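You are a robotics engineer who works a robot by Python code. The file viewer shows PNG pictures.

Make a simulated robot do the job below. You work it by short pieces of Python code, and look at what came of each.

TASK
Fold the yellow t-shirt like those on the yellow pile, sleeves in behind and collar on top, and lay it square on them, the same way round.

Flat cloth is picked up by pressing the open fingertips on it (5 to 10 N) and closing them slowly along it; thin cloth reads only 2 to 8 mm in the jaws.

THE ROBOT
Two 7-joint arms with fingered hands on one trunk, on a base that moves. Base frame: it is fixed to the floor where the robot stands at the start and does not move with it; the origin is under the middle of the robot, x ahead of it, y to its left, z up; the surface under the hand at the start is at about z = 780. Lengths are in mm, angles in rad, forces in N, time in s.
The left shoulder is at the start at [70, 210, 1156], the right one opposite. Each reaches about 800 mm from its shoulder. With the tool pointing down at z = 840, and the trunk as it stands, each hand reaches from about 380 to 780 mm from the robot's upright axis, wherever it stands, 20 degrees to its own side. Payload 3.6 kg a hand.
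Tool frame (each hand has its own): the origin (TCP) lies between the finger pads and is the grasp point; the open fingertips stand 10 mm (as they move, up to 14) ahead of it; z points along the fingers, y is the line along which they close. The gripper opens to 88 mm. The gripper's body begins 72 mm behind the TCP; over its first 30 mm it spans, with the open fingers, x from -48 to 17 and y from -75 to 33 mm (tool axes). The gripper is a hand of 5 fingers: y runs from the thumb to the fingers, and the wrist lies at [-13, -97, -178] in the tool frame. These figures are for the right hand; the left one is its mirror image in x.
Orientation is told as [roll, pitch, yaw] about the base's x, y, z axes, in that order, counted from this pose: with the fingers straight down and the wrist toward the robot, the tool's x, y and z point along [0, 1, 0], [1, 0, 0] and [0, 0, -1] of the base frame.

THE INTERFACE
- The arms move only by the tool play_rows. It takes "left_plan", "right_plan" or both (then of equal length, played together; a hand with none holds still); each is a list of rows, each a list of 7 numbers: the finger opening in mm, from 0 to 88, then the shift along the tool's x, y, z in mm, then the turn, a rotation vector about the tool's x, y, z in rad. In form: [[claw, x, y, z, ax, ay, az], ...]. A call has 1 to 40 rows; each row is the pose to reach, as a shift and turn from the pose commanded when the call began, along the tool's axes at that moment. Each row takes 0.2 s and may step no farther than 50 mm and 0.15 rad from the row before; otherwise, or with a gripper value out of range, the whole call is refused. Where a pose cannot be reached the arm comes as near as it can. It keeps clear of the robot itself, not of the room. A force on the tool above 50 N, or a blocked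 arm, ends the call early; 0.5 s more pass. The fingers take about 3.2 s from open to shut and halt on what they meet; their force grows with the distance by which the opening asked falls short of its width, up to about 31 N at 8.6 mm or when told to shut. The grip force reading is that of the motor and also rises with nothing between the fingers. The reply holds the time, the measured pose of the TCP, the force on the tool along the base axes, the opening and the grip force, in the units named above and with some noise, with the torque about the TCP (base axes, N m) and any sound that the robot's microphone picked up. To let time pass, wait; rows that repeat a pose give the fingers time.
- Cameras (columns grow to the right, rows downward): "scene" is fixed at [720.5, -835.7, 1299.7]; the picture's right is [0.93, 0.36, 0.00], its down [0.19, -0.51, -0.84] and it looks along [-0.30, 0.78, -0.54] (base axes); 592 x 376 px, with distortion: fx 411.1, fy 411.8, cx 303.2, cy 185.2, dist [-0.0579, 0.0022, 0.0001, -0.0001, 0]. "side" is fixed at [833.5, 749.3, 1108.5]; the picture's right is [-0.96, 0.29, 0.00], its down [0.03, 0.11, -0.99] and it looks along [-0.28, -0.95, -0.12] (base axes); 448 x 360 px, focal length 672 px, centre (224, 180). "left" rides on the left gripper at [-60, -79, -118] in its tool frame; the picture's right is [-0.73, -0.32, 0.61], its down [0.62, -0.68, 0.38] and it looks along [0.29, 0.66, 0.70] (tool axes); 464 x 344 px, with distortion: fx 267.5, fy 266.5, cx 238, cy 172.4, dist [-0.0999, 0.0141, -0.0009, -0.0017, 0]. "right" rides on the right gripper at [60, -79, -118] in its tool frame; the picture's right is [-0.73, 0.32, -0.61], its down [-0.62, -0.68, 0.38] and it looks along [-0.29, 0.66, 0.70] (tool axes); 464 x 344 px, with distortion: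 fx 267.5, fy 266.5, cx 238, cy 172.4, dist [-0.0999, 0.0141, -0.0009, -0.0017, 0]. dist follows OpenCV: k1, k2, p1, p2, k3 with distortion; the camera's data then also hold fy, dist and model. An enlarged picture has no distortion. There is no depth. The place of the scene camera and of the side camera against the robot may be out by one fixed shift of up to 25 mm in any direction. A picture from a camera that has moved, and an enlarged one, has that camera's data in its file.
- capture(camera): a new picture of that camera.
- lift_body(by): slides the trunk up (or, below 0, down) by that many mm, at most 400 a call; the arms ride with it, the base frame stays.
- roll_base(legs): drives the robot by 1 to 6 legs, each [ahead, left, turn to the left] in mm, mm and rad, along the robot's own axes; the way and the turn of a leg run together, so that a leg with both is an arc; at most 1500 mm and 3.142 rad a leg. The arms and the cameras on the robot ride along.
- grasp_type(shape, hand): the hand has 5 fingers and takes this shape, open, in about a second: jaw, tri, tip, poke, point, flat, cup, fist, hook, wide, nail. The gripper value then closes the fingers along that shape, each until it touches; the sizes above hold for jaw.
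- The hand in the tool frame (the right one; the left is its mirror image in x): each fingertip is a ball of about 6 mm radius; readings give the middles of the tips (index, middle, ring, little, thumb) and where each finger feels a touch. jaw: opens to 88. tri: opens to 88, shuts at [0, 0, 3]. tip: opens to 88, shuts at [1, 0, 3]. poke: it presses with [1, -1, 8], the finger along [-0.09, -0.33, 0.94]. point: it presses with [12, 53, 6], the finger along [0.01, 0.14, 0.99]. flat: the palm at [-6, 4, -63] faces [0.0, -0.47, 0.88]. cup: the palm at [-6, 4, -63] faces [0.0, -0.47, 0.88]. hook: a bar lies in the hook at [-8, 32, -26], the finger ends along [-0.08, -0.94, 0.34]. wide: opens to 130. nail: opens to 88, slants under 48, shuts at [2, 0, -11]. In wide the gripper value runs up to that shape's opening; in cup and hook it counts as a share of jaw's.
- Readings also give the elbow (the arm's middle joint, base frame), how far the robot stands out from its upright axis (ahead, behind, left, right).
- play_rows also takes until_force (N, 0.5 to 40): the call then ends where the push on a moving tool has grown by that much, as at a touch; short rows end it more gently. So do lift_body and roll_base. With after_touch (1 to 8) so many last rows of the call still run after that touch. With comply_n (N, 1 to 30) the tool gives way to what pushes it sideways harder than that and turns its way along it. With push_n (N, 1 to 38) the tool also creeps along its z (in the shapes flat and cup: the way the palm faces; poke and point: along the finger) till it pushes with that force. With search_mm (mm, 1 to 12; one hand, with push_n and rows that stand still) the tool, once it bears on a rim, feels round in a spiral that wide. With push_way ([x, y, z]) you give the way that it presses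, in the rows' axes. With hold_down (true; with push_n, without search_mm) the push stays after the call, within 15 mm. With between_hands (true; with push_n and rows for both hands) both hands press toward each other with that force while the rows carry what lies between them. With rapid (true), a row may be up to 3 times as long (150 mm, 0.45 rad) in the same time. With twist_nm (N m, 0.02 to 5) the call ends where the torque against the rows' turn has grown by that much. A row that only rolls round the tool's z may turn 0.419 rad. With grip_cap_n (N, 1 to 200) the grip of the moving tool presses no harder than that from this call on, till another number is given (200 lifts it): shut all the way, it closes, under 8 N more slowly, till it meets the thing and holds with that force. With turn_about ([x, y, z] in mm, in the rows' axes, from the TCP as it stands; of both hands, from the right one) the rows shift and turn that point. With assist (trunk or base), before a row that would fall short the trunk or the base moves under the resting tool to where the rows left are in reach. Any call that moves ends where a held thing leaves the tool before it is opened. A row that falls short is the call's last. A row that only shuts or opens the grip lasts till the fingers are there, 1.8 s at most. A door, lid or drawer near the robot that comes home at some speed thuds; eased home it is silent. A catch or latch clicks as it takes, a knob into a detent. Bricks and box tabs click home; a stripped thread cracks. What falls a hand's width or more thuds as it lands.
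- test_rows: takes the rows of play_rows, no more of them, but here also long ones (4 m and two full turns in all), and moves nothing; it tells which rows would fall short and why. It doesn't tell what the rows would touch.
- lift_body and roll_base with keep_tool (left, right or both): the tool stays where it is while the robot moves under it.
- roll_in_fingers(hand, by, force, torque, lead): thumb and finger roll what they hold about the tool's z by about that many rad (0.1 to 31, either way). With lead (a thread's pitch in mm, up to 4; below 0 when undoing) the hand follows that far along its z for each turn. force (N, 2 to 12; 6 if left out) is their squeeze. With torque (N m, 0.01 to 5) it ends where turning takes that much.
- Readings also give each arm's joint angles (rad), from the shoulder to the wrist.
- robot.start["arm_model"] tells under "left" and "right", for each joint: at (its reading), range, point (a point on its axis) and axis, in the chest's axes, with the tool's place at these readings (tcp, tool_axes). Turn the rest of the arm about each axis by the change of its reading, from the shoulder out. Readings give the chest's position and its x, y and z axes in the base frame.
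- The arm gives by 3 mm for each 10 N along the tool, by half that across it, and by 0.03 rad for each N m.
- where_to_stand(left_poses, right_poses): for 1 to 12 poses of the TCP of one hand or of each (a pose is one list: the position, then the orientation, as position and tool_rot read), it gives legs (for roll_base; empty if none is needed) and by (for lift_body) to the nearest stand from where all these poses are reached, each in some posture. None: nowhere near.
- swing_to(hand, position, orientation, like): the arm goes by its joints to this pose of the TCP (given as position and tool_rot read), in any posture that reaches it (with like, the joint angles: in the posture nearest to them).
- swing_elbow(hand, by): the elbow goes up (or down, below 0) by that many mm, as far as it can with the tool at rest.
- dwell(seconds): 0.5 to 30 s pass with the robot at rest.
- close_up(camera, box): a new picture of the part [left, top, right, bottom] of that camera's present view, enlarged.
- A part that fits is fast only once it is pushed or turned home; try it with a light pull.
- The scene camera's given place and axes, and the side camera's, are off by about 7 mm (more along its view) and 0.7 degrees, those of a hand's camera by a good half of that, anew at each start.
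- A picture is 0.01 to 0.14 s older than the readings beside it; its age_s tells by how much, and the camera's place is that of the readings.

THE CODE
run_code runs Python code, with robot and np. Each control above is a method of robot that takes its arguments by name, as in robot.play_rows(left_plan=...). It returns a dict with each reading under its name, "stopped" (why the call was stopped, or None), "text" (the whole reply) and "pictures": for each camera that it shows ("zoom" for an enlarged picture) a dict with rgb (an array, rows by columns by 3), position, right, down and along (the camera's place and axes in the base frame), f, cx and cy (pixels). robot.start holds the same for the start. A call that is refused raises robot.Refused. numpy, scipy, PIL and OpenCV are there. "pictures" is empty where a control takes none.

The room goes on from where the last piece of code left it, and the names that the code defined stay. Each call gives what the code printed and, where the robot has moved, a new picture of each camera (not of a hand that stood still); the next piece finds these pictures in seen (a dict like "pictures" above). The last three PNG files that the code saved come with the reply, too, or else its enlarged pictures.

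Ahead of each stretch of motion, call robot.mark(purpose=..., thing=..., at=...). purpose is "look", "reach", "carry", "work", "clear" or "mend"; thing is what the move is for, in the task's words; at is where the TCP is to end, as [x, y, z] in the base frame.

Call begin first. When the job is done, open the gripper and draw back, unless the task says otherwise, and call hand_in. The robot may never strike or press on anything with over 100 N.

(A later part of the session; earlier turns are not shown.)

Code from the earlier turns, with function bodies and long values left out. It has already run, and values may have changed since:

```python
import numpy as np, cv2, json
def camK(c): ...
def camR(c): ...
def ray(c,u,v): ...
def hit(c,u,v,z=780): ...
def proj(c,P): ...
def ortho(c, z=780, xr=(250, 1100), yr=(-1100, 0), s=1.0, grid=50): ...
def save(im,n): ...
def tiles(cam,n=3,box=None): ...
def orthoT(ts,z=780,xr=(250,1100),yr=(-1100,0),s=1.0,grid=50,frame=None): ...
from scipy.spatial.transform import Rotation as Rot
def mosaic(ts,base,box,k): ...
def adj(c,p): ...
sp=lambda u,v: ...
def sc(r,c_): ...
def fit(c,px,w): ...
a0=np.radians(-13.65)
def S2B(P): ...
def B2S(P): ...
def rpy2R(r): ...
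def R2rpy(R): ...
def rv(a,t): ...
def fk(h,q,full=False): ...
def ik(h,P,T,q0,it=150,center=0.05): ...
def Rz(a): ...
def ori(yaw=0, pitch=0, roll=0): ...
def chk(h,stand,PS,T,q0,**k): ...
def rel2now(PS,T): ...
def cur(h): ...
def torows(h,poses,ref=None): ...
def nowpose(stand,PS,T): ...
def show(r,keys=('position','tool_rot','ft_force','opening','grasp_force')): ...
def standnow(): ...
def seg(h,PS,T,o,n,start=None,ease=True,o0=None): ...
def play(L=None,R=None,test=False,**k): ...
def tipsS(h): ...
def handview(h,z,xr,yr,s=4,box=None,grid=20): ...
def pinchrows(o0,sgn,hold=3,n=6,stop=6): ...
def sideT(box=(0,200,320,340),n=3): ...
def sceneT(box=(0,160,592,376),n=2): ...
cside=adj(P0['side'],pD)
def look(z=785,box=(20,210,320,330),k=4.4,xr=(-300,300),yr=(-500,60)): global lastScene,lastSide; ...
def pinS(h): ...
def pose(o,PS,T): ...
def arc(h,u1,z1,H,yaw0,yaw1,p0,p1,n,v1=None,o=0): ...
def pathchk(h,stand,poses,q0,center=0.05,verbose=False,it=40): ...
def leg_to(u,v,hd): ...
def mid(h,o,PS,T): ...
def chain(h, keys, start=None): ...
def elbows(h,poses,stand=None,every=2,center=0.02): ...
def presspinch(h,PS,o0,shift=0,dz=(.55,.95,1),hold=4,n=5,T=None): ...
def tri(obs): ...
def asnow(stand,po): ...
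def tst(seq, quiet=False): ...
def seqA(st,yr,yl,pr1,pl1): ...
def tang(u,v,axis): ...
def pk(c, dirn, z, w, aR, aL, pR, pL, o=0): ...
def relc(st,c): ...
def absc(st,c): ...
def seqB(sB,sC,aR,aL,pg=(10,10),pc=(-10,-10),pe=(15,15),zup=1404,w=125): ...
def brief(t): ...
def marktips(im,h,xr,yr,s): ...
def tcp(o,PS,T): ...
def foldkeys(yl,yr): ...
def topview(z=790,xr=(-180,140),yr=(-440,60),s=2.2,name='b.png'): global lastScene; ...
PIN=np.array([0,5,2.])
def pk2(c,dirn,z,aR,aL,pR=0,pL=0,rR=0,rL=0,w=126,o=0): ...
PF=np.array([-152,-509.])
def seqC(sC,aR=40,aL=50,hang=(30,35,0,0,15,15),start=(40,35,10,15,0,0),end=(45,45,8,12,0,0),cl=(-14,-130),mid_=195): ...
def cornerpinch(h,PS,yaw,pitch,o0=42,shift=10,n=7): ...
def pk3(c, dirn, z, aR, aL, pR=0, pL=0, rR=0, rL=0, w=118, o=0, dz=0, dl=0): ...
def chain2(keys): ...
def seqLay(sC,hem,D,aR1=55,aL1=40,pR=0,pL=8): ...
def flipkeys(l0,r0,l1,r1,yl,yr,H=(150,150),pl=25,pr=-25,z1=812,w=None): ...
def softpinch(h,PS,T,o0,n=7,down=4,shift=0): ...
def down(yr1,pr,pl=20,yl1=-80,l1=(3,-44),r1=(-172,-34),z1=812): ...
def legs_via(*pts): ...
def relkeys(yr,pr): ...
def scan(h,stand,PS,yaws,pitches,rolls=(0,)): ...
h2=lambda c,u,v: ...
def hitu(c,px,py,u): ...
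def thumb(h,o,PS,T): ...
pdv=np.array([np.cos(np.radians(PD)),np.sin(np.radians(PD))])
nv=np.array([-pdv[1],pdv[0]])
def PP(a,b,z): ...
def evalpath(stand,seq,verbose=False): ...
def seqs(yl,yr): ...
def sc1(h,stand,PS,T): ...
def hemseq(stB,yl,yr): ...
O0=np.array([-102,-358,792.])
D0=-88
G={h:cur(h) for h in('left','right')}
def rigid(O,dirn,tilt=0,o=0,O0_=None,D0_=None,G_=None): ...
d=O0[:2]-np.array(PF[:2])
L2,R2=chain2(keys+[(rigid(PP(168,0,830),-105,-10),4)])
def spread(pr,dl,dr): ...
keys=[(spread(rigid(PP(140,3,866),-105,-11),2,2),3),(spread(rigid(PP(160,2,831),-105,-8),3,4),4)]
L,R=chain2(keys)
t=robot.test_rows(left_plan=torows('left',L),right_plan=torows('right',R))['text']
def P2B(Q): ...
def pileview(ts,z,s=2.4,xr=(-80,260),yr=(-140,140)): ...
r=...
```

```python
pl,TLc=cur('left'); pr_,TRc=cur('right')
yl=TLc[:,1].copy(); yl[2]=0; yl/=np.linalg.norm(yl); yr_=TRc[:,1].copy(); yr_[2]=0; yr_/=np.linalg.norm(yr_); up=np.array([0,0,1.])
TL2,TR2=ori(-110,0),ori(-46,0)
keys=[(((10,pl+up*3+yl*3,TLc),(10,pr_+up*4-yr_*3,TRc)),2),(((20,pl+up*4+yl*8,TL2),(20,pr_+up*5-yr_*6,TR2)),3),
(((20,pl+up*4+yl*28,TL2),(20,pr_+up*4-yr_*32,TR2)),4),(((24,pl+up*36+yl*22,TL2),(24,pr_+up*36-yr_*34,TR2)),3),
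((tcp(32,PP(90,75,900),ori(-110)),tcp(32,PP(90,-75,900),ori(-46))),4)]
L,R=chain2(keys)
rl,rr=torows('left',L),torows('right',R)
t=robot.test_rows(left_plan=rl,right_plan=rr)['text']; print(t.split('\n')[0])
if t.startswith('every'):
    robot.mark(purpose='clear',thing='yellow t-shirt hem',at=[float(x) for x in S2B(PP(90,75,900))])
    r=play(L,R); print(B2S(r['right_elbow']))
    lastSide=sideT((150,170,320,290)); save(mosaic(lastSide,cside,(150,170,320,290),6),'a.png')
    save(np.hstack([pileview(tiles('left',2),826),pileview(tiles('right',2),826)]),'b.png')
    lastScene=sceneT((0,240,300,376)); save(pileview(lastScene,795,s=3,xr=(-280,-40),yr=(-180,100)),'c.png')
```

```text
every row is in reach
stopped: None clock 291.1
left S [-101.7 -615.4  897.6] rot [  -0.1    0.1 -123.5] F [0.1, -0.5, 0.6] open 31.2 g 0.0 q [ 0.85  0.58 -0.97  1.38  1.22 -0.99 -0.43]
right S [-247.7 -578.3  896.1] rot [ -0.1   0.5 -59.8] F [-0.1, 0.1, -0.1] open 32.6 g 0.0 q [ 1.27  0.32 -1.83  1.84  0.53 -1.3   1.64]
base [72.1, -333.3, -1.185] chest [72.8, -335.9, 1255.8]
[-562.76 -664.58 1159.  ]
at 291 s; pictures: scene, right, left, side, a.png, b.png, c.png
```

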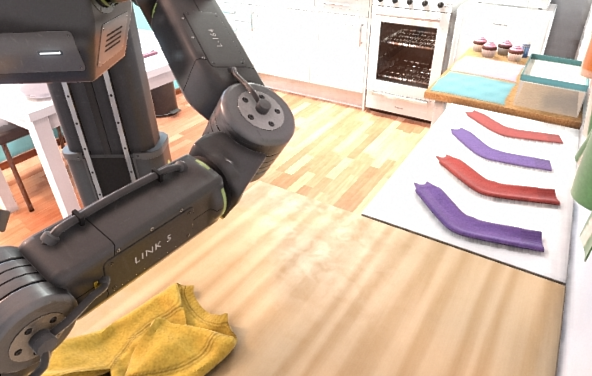

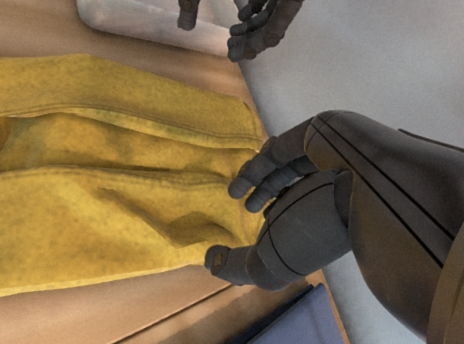

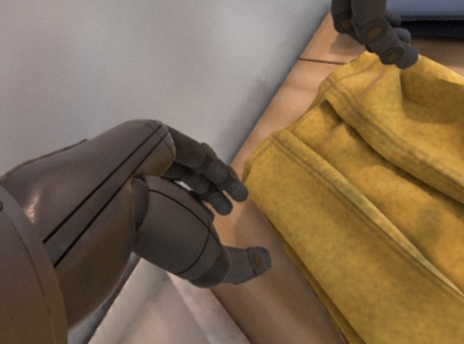

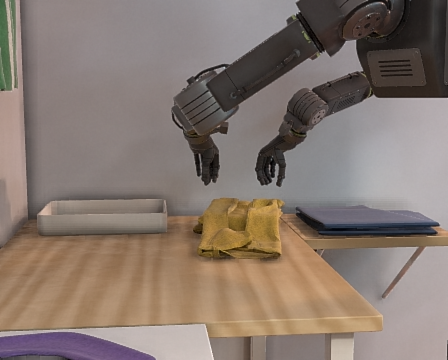

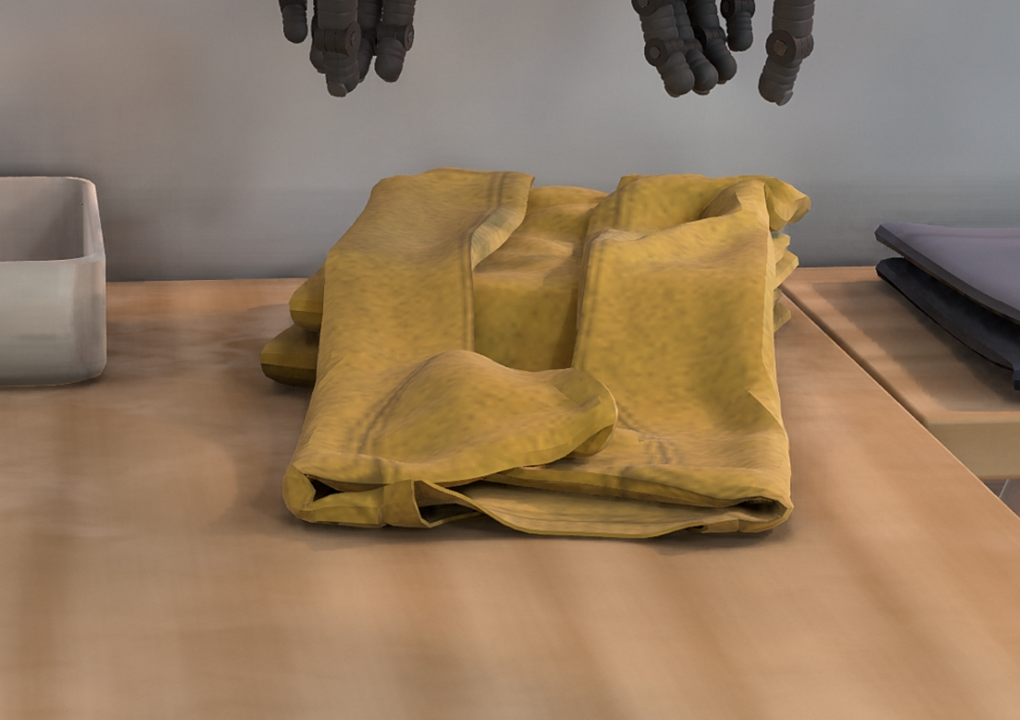

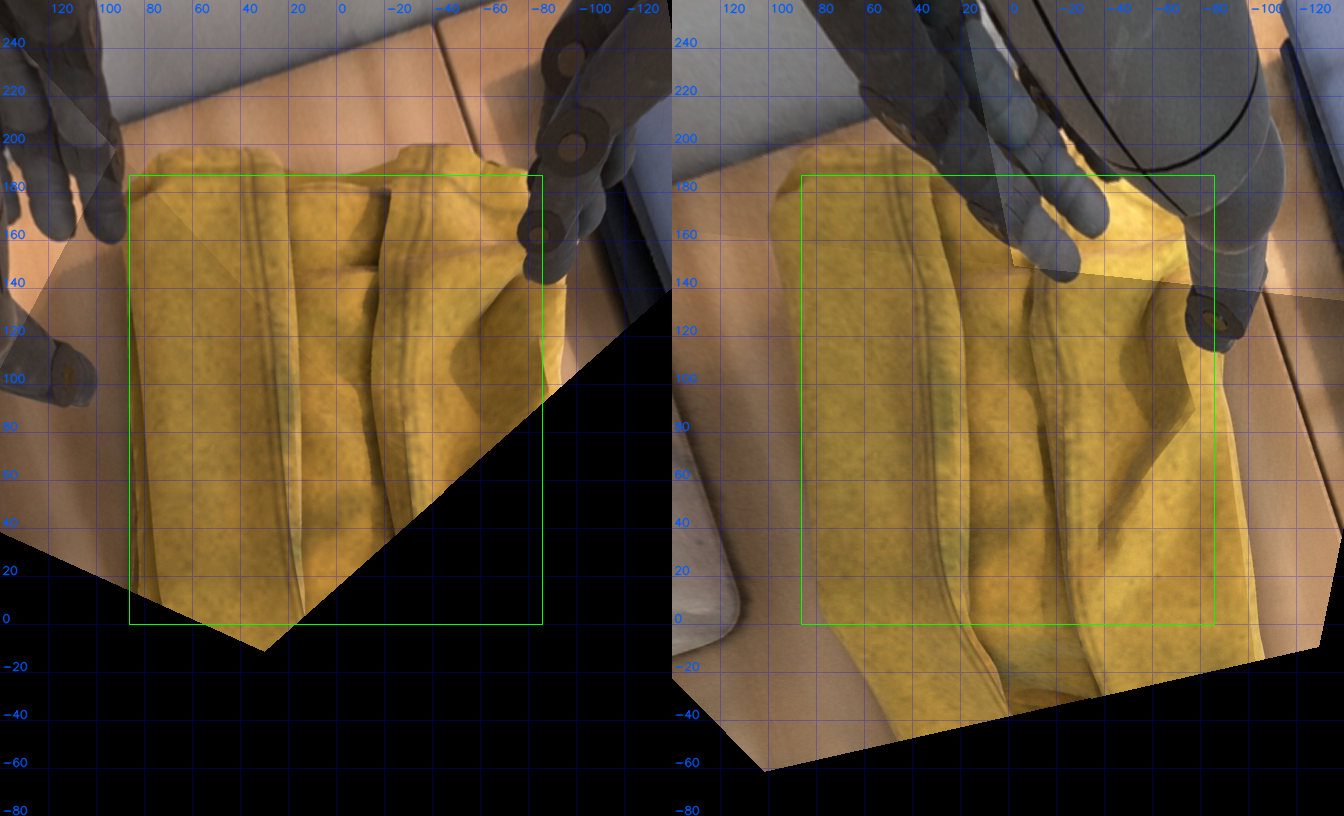

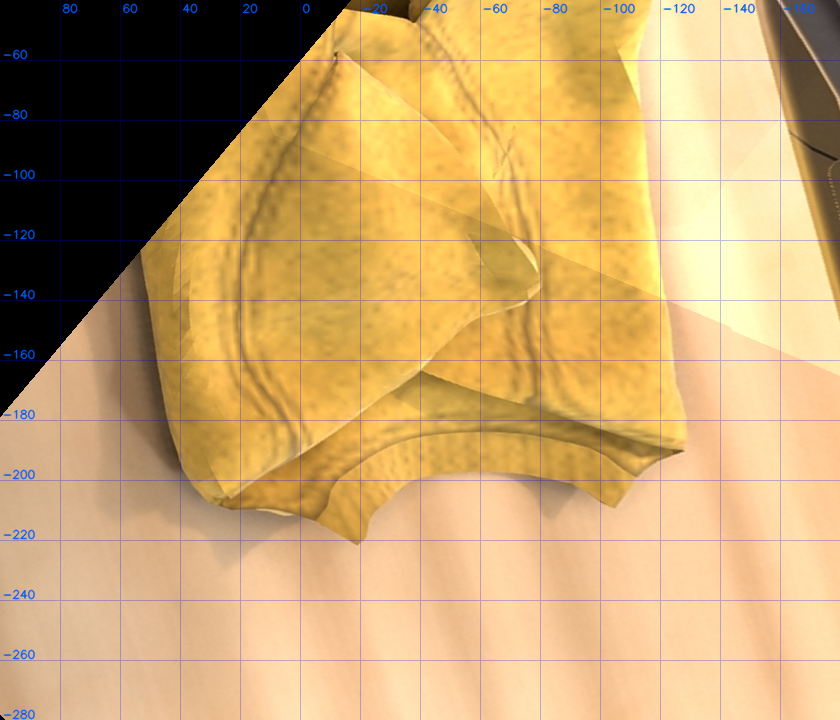

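```python
def tiltT(yaw,tilt,dirn=-105):
    lat=Rz(a0+np.radians(dirn))@np.array([0,1,0]); return Rot.from_rotvec(-lat*np.radians(tilt)).as_matrix()@ori(yaw)
def flipseq(yl,yr,t0=10,t1=-30):
    return [((PP(-185,22,790),tiltT(yl+8,t0)),(PP(-172,-115,790),tiltT(yr+8,t0))),
     ((PP(-140,36,900),tiltT(yl+6,t0-5)),(PP(-128,-96,900),tiltT(yr+6,t0-5))),
     ((PP(-5,58,985),tiltT(yl,t1*.4)),(PP(-5,-70,985),tiltT(yr,t1*.4))),
     ((PP(110,64,935),tiltT(yl,t1*.8)),(PP(110,-64,935),tiltT(yr,t1*.8))),
     ((PP(156,64,856),tiltT(yl,t1)),(PP(156,-64,856),tiltT(yr,t1)))]
for yl,yr in((-110,-55),(-110,-45)):
    s=flipseq(yl,yr); res=[]
    for u in (-540,-570,-600,-630):
      for v in (-90,-130,-170,-210,-250):
        for hd in (-35,-45,-55,-65):
          for zc in (1256,):
            st_=(u,v,hd,zc)
            a=min(sc1('right',st_,*s[0][1]),sc1('right',st_,*s[1][1]),sc1('right',st_,*s[2][1]))
            b=min(sc1('left',st_,*s[4][0]),sc1('right',st_,*s[4][1]))
            res.append((st_,a,b))
    print(yl,yr)
    print(' both',[(x[0][:3],round(x[1],2),round(x[2],2)) for x in sorted(res,key=lambda x:-min(x[1],x[2]))[:4]])
    print(' pick',[(x[0][:3],round(x[1],2)) for x in sorted(res,key=lambda x:-x[1])[:10]])
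    print(' end',[(x[0][:3],round(x[2],2)) for x in sorted(res,key=lambda x:-x[2])[:8]])
```

```text
-110 -55
 both [((-540, -170, -65), np.float64(-1.48), np.float64(-0.97)), ((-570, -170, -65), np.float64(-1.21), np.float64(-1.52)), ((-570, -210, -55), np.float64(-1.2), np.float64(-1.59)), ((-540, -210, -65), np.float64(-1.87), np.float64(0.27))]
 pick [((-570, -90, -65), np.float64(0.03)), ((-600, -90, -55), np.float64(0.02)), ((-630, -90, -55), np.float64(0.01)), ((-630, -90, -45), np.float64(0.01)), ((-570, -90, -55), np.float64(0.01)), ((-600, -170, -35), np.float64(0.01)), ((-630, -90, -35), np.float64(0.01)), ((-540, -90, -65), np.float64(0.01)), ((-630, -130, -35), np.float64(0.01)), ((-630, -170, -35), np.float64(0.01))]
 end [((-570, -250, -65), np.float64(0.3)), ((-600, -250, -65), np.float64(0.28)), ((-540, -210, -65), np.float64(0.27)), ((-540, -250, -65), np.float64(0.27)), ((-630, -250, -65), np.float64(0.22)), ((-570, -210, -65), np.float64(0.12)), ((-540, -250, -55), np.float64(0.1)), ((-570, -250, -55), np.float64(0.08))]
-110 -45
 both [((-540, -210, -65), np.float64(-0.93), np.float64(0.27)), ((-540, -170, -65), np.float64(-0.39), np.float64(-0.97)), ((-540, -210, -55), np.float64(-1.26), np.float64(-1.02)), ((-570, -250, -55), np.float64(-1.38), np.float64(0.08))]
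 pick [((-630, -90, -55), np.float64(0.07)), ((-630, -90, -45), np.float64(0.07)), ((-540, -90, -65), np.float64(0.06)), ((-570, -90, -65), np.float64(0.06)), ((-600, -130, -55), np.float64(0.05)), ((-600, -90, -55), np.float64(0.04)), ((-570, -130, -65), np.float64(0.04)), ((-570, -90, -55), np.float64(0.03)), ((-630, -130, -45), np.float64(0.03)), ((-540, -130, -65), np.float64(0.02))]
 end [((-570, -250, -65), np.float64(0.3)), ((-600, -250, -65), np.float64(0.28)), ((-540, -210, -65), np.float64(0.27)), ((-540, -250, -65), np.float64(0.27)), ((-630, -250, -65), np.float64(0.22)), ((-570, -210, -65), np.float64(0.12)), ((-540, -250, -55), np.float64(0.1)), ((-570, -250, -55), np.float64(0.08))]
at 291 s; pictures: none, as the robot has not moved
```

```python
def fseq(A,B,yl,yr,t0=10,t1=-30):
    dA=np.array(B[:2])-np.array(A[:2]); da,db=dA@pdv,dA@nv
    f=lambda st_,l,r_,y,t,o=0:(st_,pose(o,PP(*l),tiltT(yl+y,t)),pose(o,PP(*r_),tiltT(yr+y,t)))
    return [f(A,(-150,40,880),(-140,-100,880),6,5,40),f(A,(-185,22,789),(-172,-115,789),8,t0,40),f(A,(-150,28,905),(-138,-105,905),6,t0-8),f(A,(-88,60-db,972),(-84,-68-db,972),1,t1*.3),
      f(B,(-88+da,60,972),(-84+da,-68,972),1,t1*.3),f(B,(118,64,932),(118,-64,932),0,t1*.8),f(B,(156,64,856),(156,-64,856),0,t1),f(B,(205,66,856),(200,-80,856),0,0,20)],da,db
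for A,B in (((-580,-85,-60,1256),(-565,-240,-60,1256)),((-585,-95,-57,1256),(-555,-245,-57,1256)),((-575,-75,-63,1256),(-565,-230,-63,1256)),((-575,-75,-63,1290),(-565,-235,-63,1290))):
    for yl,yr in((-110,-58),(-110,-48)):
        s,da,db=fseq(A,B,yl,yr); print(A,B,yl,yr,round(da),round(db),tst(s,True)[:260].replace('\n',' | '))
```

```text
(-580, -85, -60, 1256) (-565, -240, -60, 1256) -110 -58 146 55 right hand would fall short: row 2 (row 2: the arm would meet the robot's body; short by 29.0 mm and 0.035 rad; another posture of the arm reaches the last pose; with assist the robot looks for a place from which the rows are in reach)
(-580, -85, -60, 1256) (-565, -240, -60, 1256) -110 -48 146 55 every row is in reach
(-585, -95, -57, 1256) (-555, -245, -57, 1256) -110 -58 137 68 right hand would fall short: row 2 (row 2: the arm would meet the robot's body; short by 25.0 mm and 0.017 rad; another posture of the arm reaches the last pose; with assist the robot looks for a place from which the rows are in reach)
(-585, -95, -57, 1256) (-555, -245, -57, 1256) -110 -48 137 68 every row is in reach
(-575, -75, -63, 1256) (-565, -230, -63, 1256) -110 -58 147 50 right hand would fall short: row 2 (row 2: the arm would meet the robot's body; short by 32.0 mm and 0.035 rad; another posture of the arm reaches the last pose; with assist the robot looks for a place from which the rows are in reach)
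(-575, -75, -63, 1256) (-565, -230, -63, 1256) -110 -48 147 50 every row is in reach
(-575, -75, -63, 1290) (-565, -235, -63, 1290) -110 -58 152 51 right hand would fall short: row 2, 3 (row 2: the arm would meet the robot's body; short by 52.0 mm and 0.052 rad; another posture of the arm reaches the last pose; with assist the robot looks for a place from which the rows are in reach)
(-575, -75, -63, 1290) (-565, -235, -63, 1290) -110 -48 152 51 right hand would fall short: row 2 (row 2: the arm would meet the robot's body; short by 25.0 mm and 0.017 rad; another posture of the arm reaches the last pose; with assist the robot looks for a place from which the rows are in reach)
at 291 s; pictures: scene, side
```

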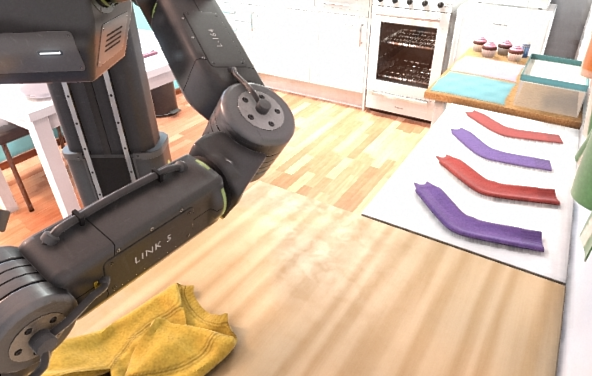

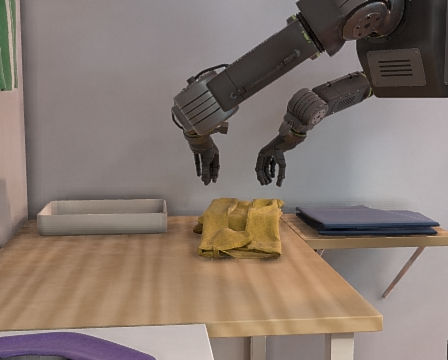

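```python
for A in ((-590,-110,-48,1256),(-600,-80,-48,1256),(-600,-60,-52,1256),(-620,-60,-50,1256),(-600,-70,-50,1225),(-585,-60,-56,1225),(-610,-110,-42,1256),(-600,-40,-55,1256)):
    out=[]
    for yr in (-50,-58,-66):
        s,_,_=fseq(A,A,-110,yr-8); t=tst(s[:3],True); out.append('ok' if t.startswith('every') else t[:110].replace('hand would fall short','').replace('\n',' '))
    print(A,out)
```

```text
(-590, -110, -48, 1256) ['ok', "right : row 2 (row 2: the arm would meet the robot's body; short by 35.0 mm and 0.035 rad", 'right : row 2, 3 (row 2: joint 2, 6 at its end (1 is at the shoulder); short by 74.0 mm a']
(-600, -80, -48, 1256) ['ok', 'ok', "right : row 2 (row 2: the arm would meet the robot's body; short by 35.0 mm and 0.035 rad"]
(-600, -60, -52, 1256) ['ok', 'ok', "right : row 2 (row 2: the arm would meet the robot's body; short by 37.0 mm and 0.035 rad"]
(-620, -60, -50, 1256) ['ok', 'ok', "right : row 2 (row 2: the arm would meet the robot's body; short by 37.0 mm and 0.035 rad"]
(-600, -70, -50, 1225) ['ok', 'ok', 'right : row 2 (row 2: joint 2, 6 at its end (1 is at the shoulder); short by 33.0 mm and ']
(-585, -60, -56, 1225) ['ok', "right : row 2 (row 2: the arm would meet the robot's body; short by 9.0 mm and 0.017 rad;", 'right : row 2, 3 (row 2: joint 2, 6 at its end (1 is at the shoulder); short by 50.0 mm a']
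(-610, -110, -42, 1256) ['ok', "right : row 2 (row 2: the arm would meet the robot's body; short by 6.0 mm and 0.0 rad; a", 'right : row 2 (row 2: joint 2, 6 at its end (1 is at the shoulder); short by 37.0 mm and ']
(-600, -40, -55, 1256) ['ok', 'ok', "right : row 2 (row 2: the arm would meet the robot's body; short by 34.0 mm and 0.035 rad"]
at 291 s; pictures: scene, side
```

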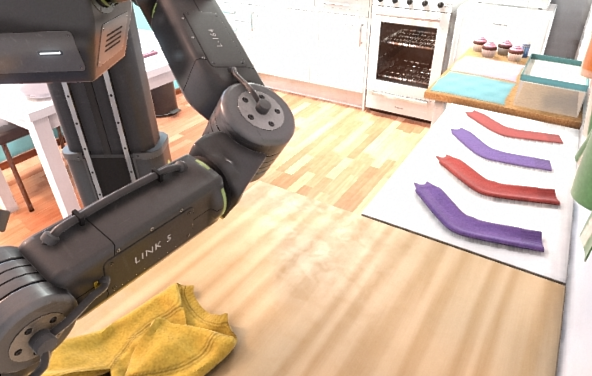

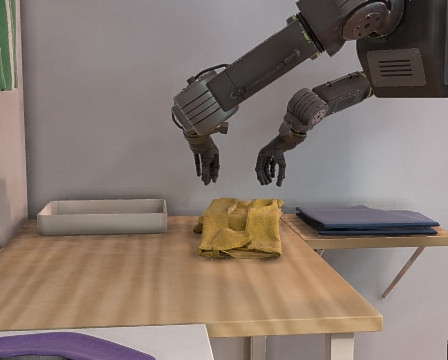

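```python
A=(-598,-85,-48,1256)
def viabase(A,B,po):
    o,P,T=po; M=Rz(np.radians(B[2]-A[2])); return (o,S2B([B[0],B[1],B[3]])+M@(P-S2B([A[0],A[1],A[3]])),M@T)
def ab(P): d=B2S(P)[:2]-np.array(PF[:2]); return np.array([d@pdv,d@nv,B2S(P)[2]]).round(1)
for B in ((-557,-225,-56,1256),(-555,-232,-57,1256),(-550,-228,-56,1240)):
    la,ra=pose(0,PP(-112,22,948),tiltT(-102,-10)),pose(0,PP(-95,-105,948),tiltT(-54,-10))
    lb,rb=viabase(A,B,la),viabase(A,B,ra)
    s=[(A,pose(40,PP(-185,22,789),tiltT(-102,10)),pose(40,PP(-172,-115,789),tiltT(-54,10))),(A,la,ra),(B,lb,rb),(B,pose(0,PP(135,64,900),tiltT(-110,-22)),pose(0,PP(135,-64,900),tiltT(-62,-22))),(B,pose(0,PP(158,64,856),tiltT(-110,-28)),pose(0,PP(158,-64,856),tiltT(-62,-28)))]
    print(B,ab(lb[1]),ab(rb[1]),tst(s,True)[:200])
```

```text
(-557, -225, -56, 1256) [ 84.6  67.4 950.8] [ 85.  -64.6 950.5] every row is in reach
(-555, -232, -57, 1256) [100.1  66.6 950.8] [ 98.2 -65.3 950.5] every row is in reach
(-550, -228, -56, 1240) [ 85.7  74.9 934.8] [ 86.1 -57.  934.5] every row is in reach
at 291 s; pictures: scene, side
```

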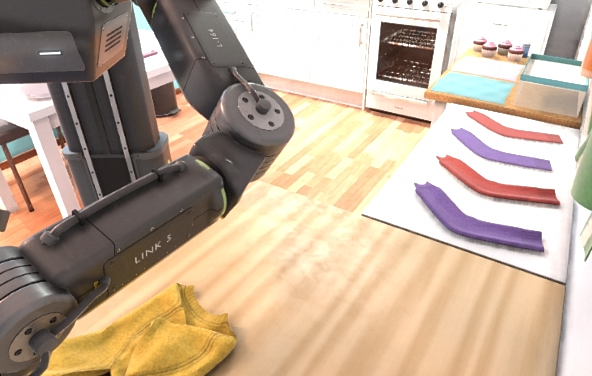

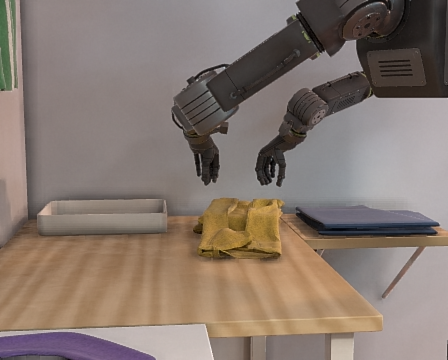

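```python
robot.mark(purpose='reach',thing='yellow t-shirt shoulder corners',at=[float(x) for x in S2B(PP(-188,22,800))])
r=show(robot.roll_base(legs=[leg_to(*A[:3])])); print(standnow())
if r['stopped'] is None:
    L,R=chain2([((tcp(40,PP(-160,36,868),tiltT(-103,4)),tcp(40,PP(-145,-108,868),tiltT(-48,4))),4),((tcp(42,PP(-196,22,836),tiltT(-102,6)),tcp(42,PP(-180,-118,836),tiltT(-52,6))),4)])
    t=robot.test_rows(left_plan=torows('left',L),right_plan=torows('right',R))['text']; print(t.split('\n')[0])
    if t.startswith('every'):
        r=play(L,R)
        def pv(h,z,xr,yr,s=4):
            im=orthoT(tiles(h,2),z,xr=xr,yr=yr,s=s,frame=P2B,grid=20)
            for hh in('left','right'):
                for t_ in tipsS(hh):
                    q=ab(S2B(t_)); cv2.circle(im,(int((yr[1]-q[1])*s),int((xr[1]-q[0])*s)),int(6*s),(255,0,0),1)
            return im
        save(np.hstack([pv('left',792,(-260,-100),(-150,70),3.6),pv('right',792,(-260,-100),(-150,70),3.6)]),'a.png')
        lastSide=sideT((170,200,310,290)); save(mosaic(lastSide,cside,(170,200,310,290),6),'b.png')
```

```text
stopped: None clock 293.2
left S [-118.7 -432.6  897.2] rot [  -0.2    0.2 -117. ] F [-0.4, 0.0, -0.2] open 31.2 g 0.2 q [ 0.85  0.58 -0.97  1.38  1.22 -0.99 -0.43]
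right S [-268.  -412.3  895.7] rot [  0.    0.6 -53.4] F [-0.1, -0.2, 0.0] open 32.9 g 0.0 q [ 1.27  0.32 -1.83  1.84  0.53 -1.3   1.64]
base [41.8, -192.6, -1.074] chest [46.4, -194.6, 1255.9]
(np.float64(-598.098369057907), np.float64(-85.1504018209647), np.float64(-47.88586953250995), np.float64(1255.9))
every row is in reach
stopped: None clock 296.0
left S [ -80.1 -325.1  836.4] rot [  -0.1   -6.  -115.7] F [-0.2, 0.1, 0.6] open 41.0 g 0.1 q [ 0.56  0.83 -0.85  1.45  1.47 -0.76 -0.76]
right S [-219.7 -303.5  836. ] rot [ -4.8  -3.6 -65.4] F [0.4, -0.3, 0.1] open 41.3 g 0.0 q [ 1.3  -0.27 -2.16  1.41  0.71 -1.41  2.09]
base [41.8, -192.6, -1.074] chest [47.1, -192.7, 1256.1]
at 296 s; pictures: scene, right, left, side, a.png, b.png
```

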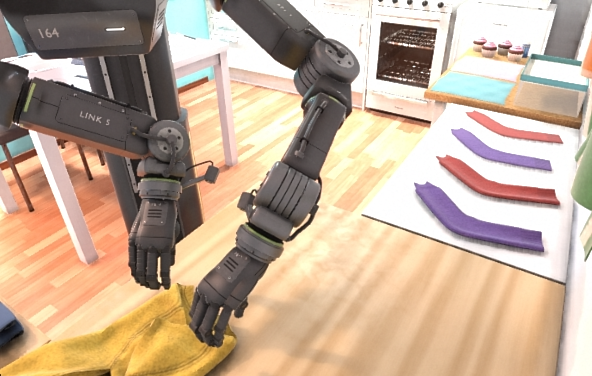

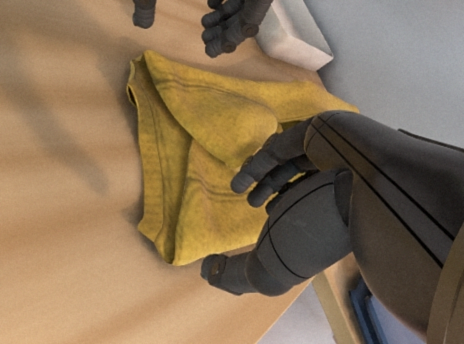

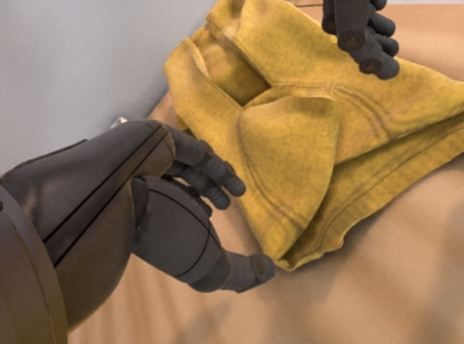

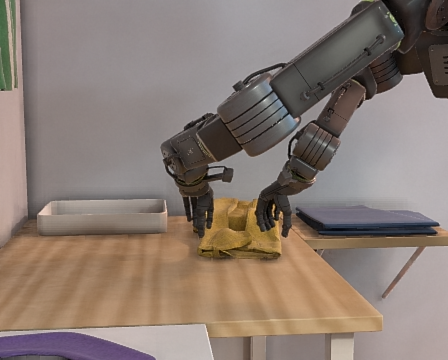

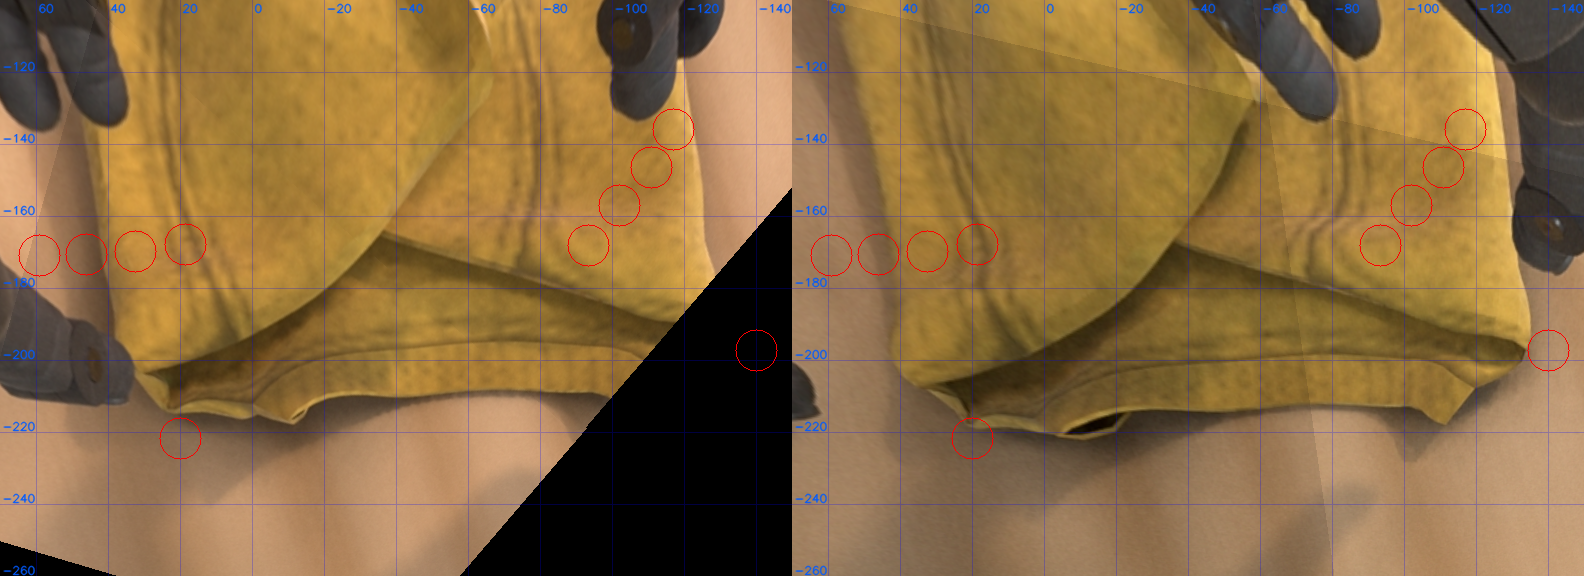

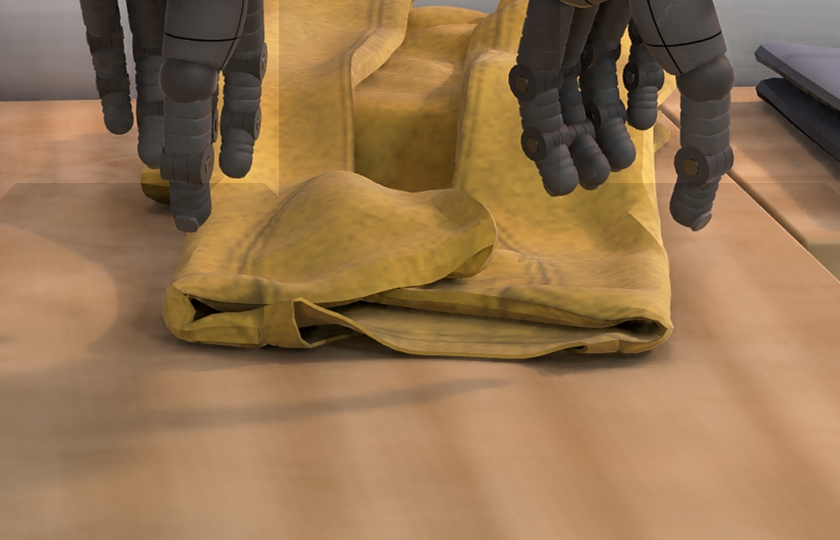

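```python
TL,TR=tiltT(-100,6),tiltT(-55,8)
cl,cr=(-202,18),(-187,-119)
L,R=chain2([((tcp(38,PP(*cl,812),TL),tcp(38,PP(*cr,812),TR)),3)])
t=robot.test_rows(left_plan=torows('left',L+[tcp(38,PP(*cl,790),TL),tcp(0,PP(cl[0]+18,cl[1],790),TL)]),right_plan=torows('right',R+[tcp(38,PP(*cr,790),TR),tcp(0,PP(cr[0]+10,cr[1]+12,790),TR)]))['text']; print(t)
if t.startswith('every'):
    r=play(L,R); print([ab(S2B(x)) for x in tipsS('left')],[ab(S2B(x)) for x in tipsS('right')])
    rl=presspinch('left',PP(*cl,796),38,shift=16,dz=(.5,.9,1),hold=3,n=7); rr=presspinch('right',PP(*cr,796),38,shift=13,dz=(.5,.9,1),hold=3,n=7)
    r=show(robot.play_rows(left_plan=rl,right_plan=rr,push_n=6.5)); print(r['left_fingertips'],r['right_fingertips'],ab(S2B(pinS('left'))),ab(S2B(pinS('right'))))
    save(np.hstack([robot.close_up(camera='left',box=[150,130,330,310])['pictures']['zoom']['rgb'],robot.close_up(camera='right',box=[140,130,320,310])['pictures']['zoom']['rgb']]),'a.png')
    lastSide=sideT((170,200,310,290)); save(mosaic(lastSide,cside,(170,200,310,290),6),'b.png')
```

```text
every row is in reach
left fingertips at the last pose, as now bent (base frame): [[468.0, -582.0, 790.0], [482.0, -588.0, 789.0], [494.0, -593.0, 793.0], [506.0, -598.0, 803.0], [494.0, -535.0, 784.0]]
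right fingertips at the last pose, as now bent (base frame): [[385.0, -529.0, 789.0], [371.0, -535.0, 791.0], [359.0, -539.0, 795.0], [348.0, -544.0, 807.0], [361.0, -481.0, 786.0]]
stopped: None clock 297.4
left S [ -82.8 -318.6  812.3] rot [  -0.6   -5.9 -113.6] F [-0.1, -0.3, -0.2] open 38.4 g 0.0 q [ 0.52  0.81 -0.85  1.42  1.46 -0.71 -0.77]
right S [-218.1 -298.1  812.6] rot [ -6.   -5.3 -68.3] F [0.1, -0.2, 0.2] open 39.4 g 0.0 q [ 1.24 -0.36 -2.23  1.28  0.73 -1.41  2.14]
base [41.8, -192.6, -1.074] chest [47.1, -192.5, 1255.8]
[array([-176. ,   14.9,  812. ]), array([-177.6,   30.4,  811.1]), array([-177.7,   42.9,  814.3]), array([-177.7,   55.8,  824.3]), array([-227.7,   15.6,  805.9])] [array([-173.9,  -96. ,  811.6]), array([-163.6, -105.3,  812.8]), array([-152.9, -113.2,  817.8]), array([-143.7, -120.7,  828.5]), array([-201.7, -138.1,  808.1])]
stopped: None clock 300.9
left S [ -86.  -334.2  791.8] rot [  -0.5   -6.  -113.7] F [1.1, 1.8, 7.6] open 5.5 g 31.0 q [ 0.53  0.73 -0.86  1.31  1.46 -0.7  -0.83]
right S [-212.1 -308.   791.2] rot [ -6.   -5.6 -68.2] F [-0.6, 1.8, 5.9] open 9.6 g 30.9 q [ 1.18 -0.36 -2.25  1.17  0.69 -1.35  2.1 ]
base [41.8, -192.6, -1.074] chest [45.7, -190.7, 1255.9]
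[[-5.5, 11.5, 4.7], [7.8, 8.1, 2.0], [23.4, 3.7, -0.4], [36.1, 5.4, -12.0], [-3.7, 0.8, -2.1]] [[3.1, 13.3, 3.2], [-9.2, 10.2, 2.6], [-23.5, 6.0, -0.2], [-36.2, 8.1, -10.1], [2.0, 2.4, -2.7]] [-180.8   19.   790.3] [-175.2 -106.2  789.7]
at 301 s; pictures: scene, right, left, side, a.png, b.png
```

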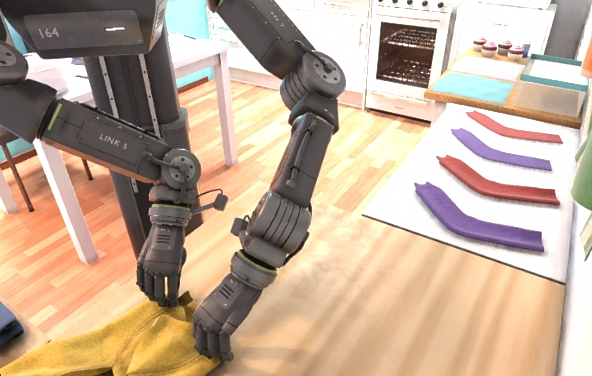

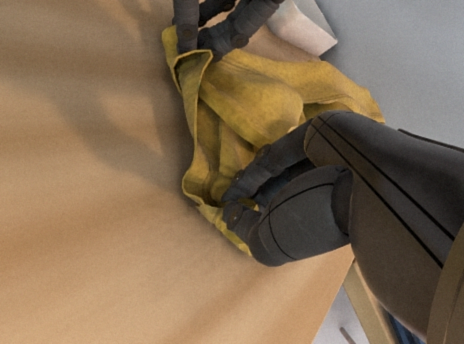

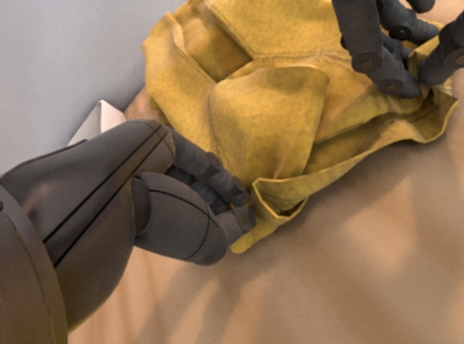

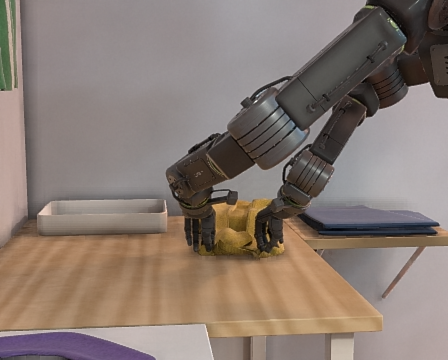

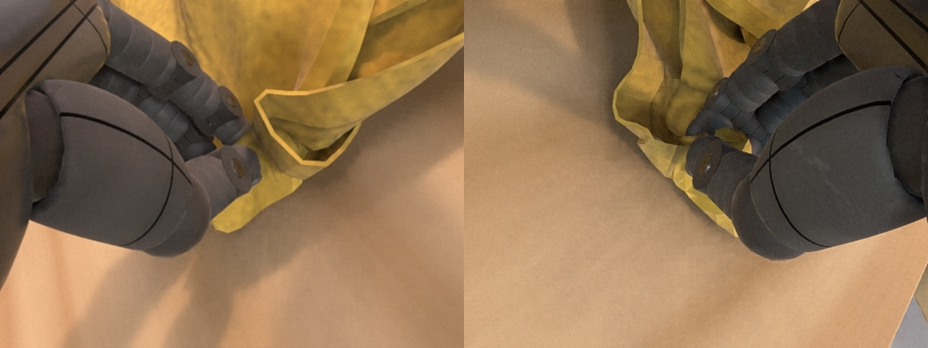

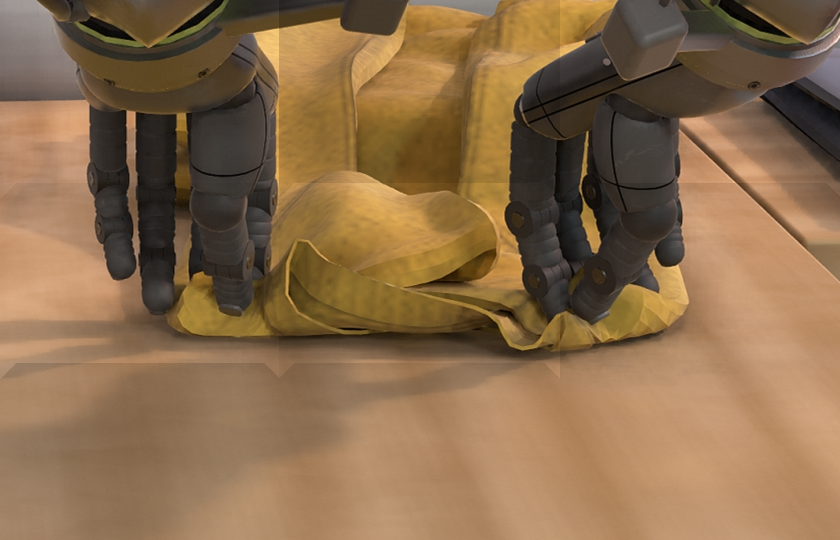

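```python
G={h:cur(h) for h in('left','right')}; O0=(pinS('left')+pinS('right'))/2; D0=-96.5
keys=[(rigid(PP(-174,-43,822),-96.5,-2),3),(rigid(PP(-152,-42,888),-96.8,-9),4),(rigid(PP(-106,-41,948),-97,-18),5)]
L,R=chain2(keys)
t=robot.test_rows(left_plan=torows('left',L),right_plan=torows('right',R))['text']; print(t.split('\n')[0])
B=(-557,-225,-56,1256); An=standnow()
print(ab(viabase(An,B,L[-1])[1]),ab(viabase(An,B,R[-1])[1]))
if t.startswith('every'):
    robot.mark(purpose='work',thing='yellow t-shirt collar half folded onto the pile',at=[float(x) for x in S2B(PP(152,62,856))])
    r=play(L,R)
    lastSide=sideT((150,140,320,290)); save(mosaic(lastSide,cside,(150,140,320,290),5),'b.png')
```

```text
every row is in reach
[ 92.7  68.1 951.4] [ 80.5 -60.2 950.4]
stopped: None clock 304.5
left S [-101.1 -406.5  948.7] rot [  -1.5   11.9 -114. ] F [-1.3, -0.8, 0.6] open 0.0 g 31.3 q [ 1.03  0.61 -1.06  1.41  1.24 -1.24 -0.26]
right S [-226.9 -379.3  948. ] rot [  5.7   8.1 -68.7] F [-0.3, 0.0, -0.6] open 2.9 g 13.9 q [ 1.62  0.08 -2.    1.71  1.   -1.21  2.  ]
base [41.8, -192.6, -1.074] chest [46.8, -193.7, 1255.9]
at 306 s; pictures: scene, right, left, side, b.png
```

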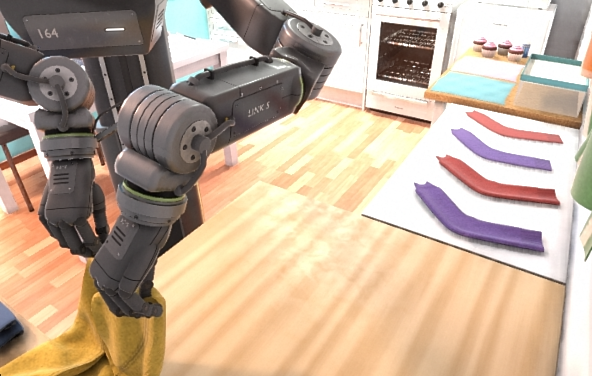

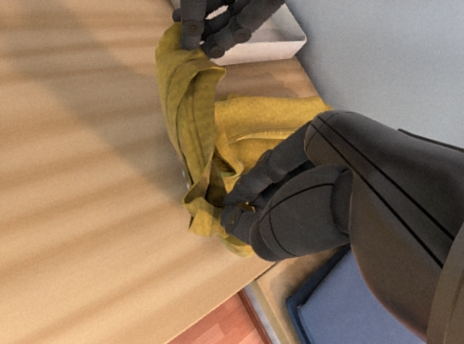

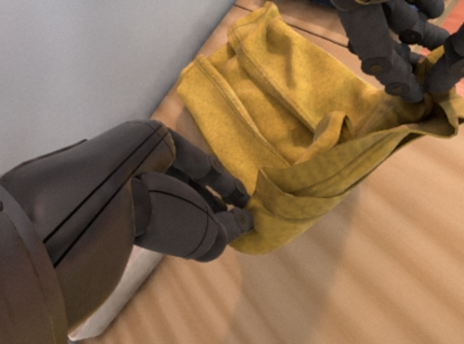

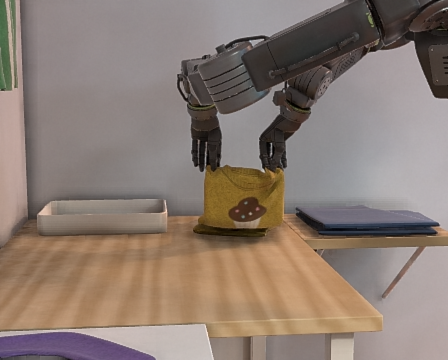

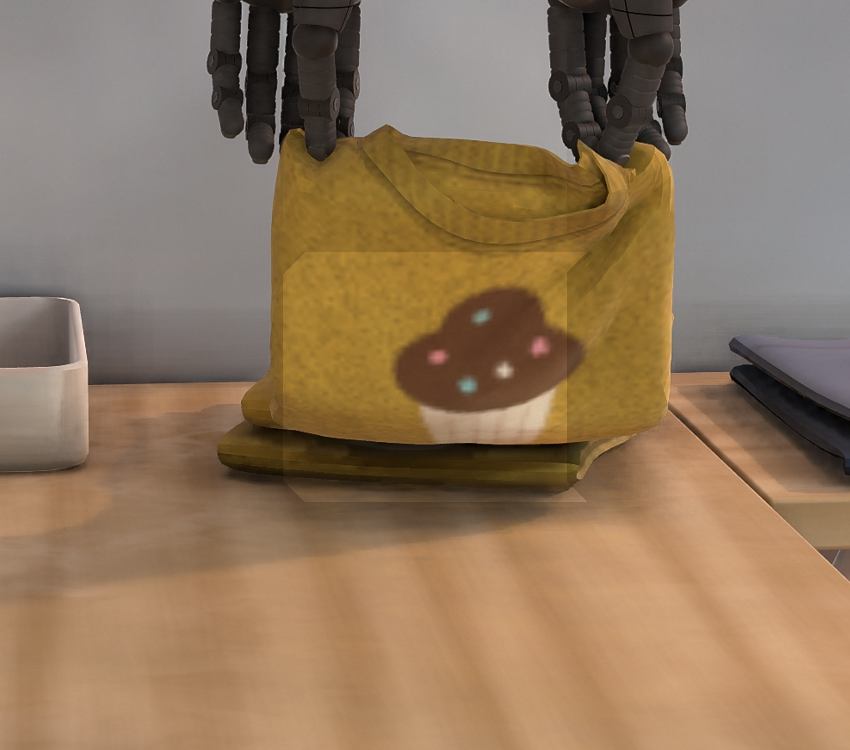

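```python
r=show(robot.roll_base(legs=[leg_to(*B[:3])])); print(standnow(),ab(S2B(pinS('left'))),ab(S2B(pinS('right'))),B2S(r['right_elbow']))
lastSide=sideT((150,140,320,290)); save(mosaic(lastSide,cside,(150,140,320,290),5),'a.png')
save(np.hstack([pileview(tiles('left',2),830),pileview(tiles('right',2),830)]),'b.png')
```

```text
stopped: None clock 309.1
left S [-113.1 -615.1  948.6] rot [  -1.7   12.  -122.4] F [-1.0, -0.7, 1.1] open 0.0 g 31.2 q [ 1.03  0.61 -1.06  1.4   1.25 -1.24 -0.27]
right S [-233.6 -570.7  947.9] rot [  5.7   8.1 -77. ] F [-0.4, -0.4, -0.3] open 2.6 g 13.3 q [ 1.62  0.08 -2.    1.71  1.   -1.21  2.  ]
base [49.9, -336.3, -1.217] chest [51.8, -339.9, 1255.9]
(np.float64(-558.5615108492623), np.float64(-225.072118659308), np.float64(-56.11919828545276), np.float64(1255.9)) [ 96.9  64.6 945.6] [ 84.  -59.6 945.2] [-525.57 -652.46 1258.  ]
at 309 s; pictures: scene, right, left, side, a.png, b.png
```

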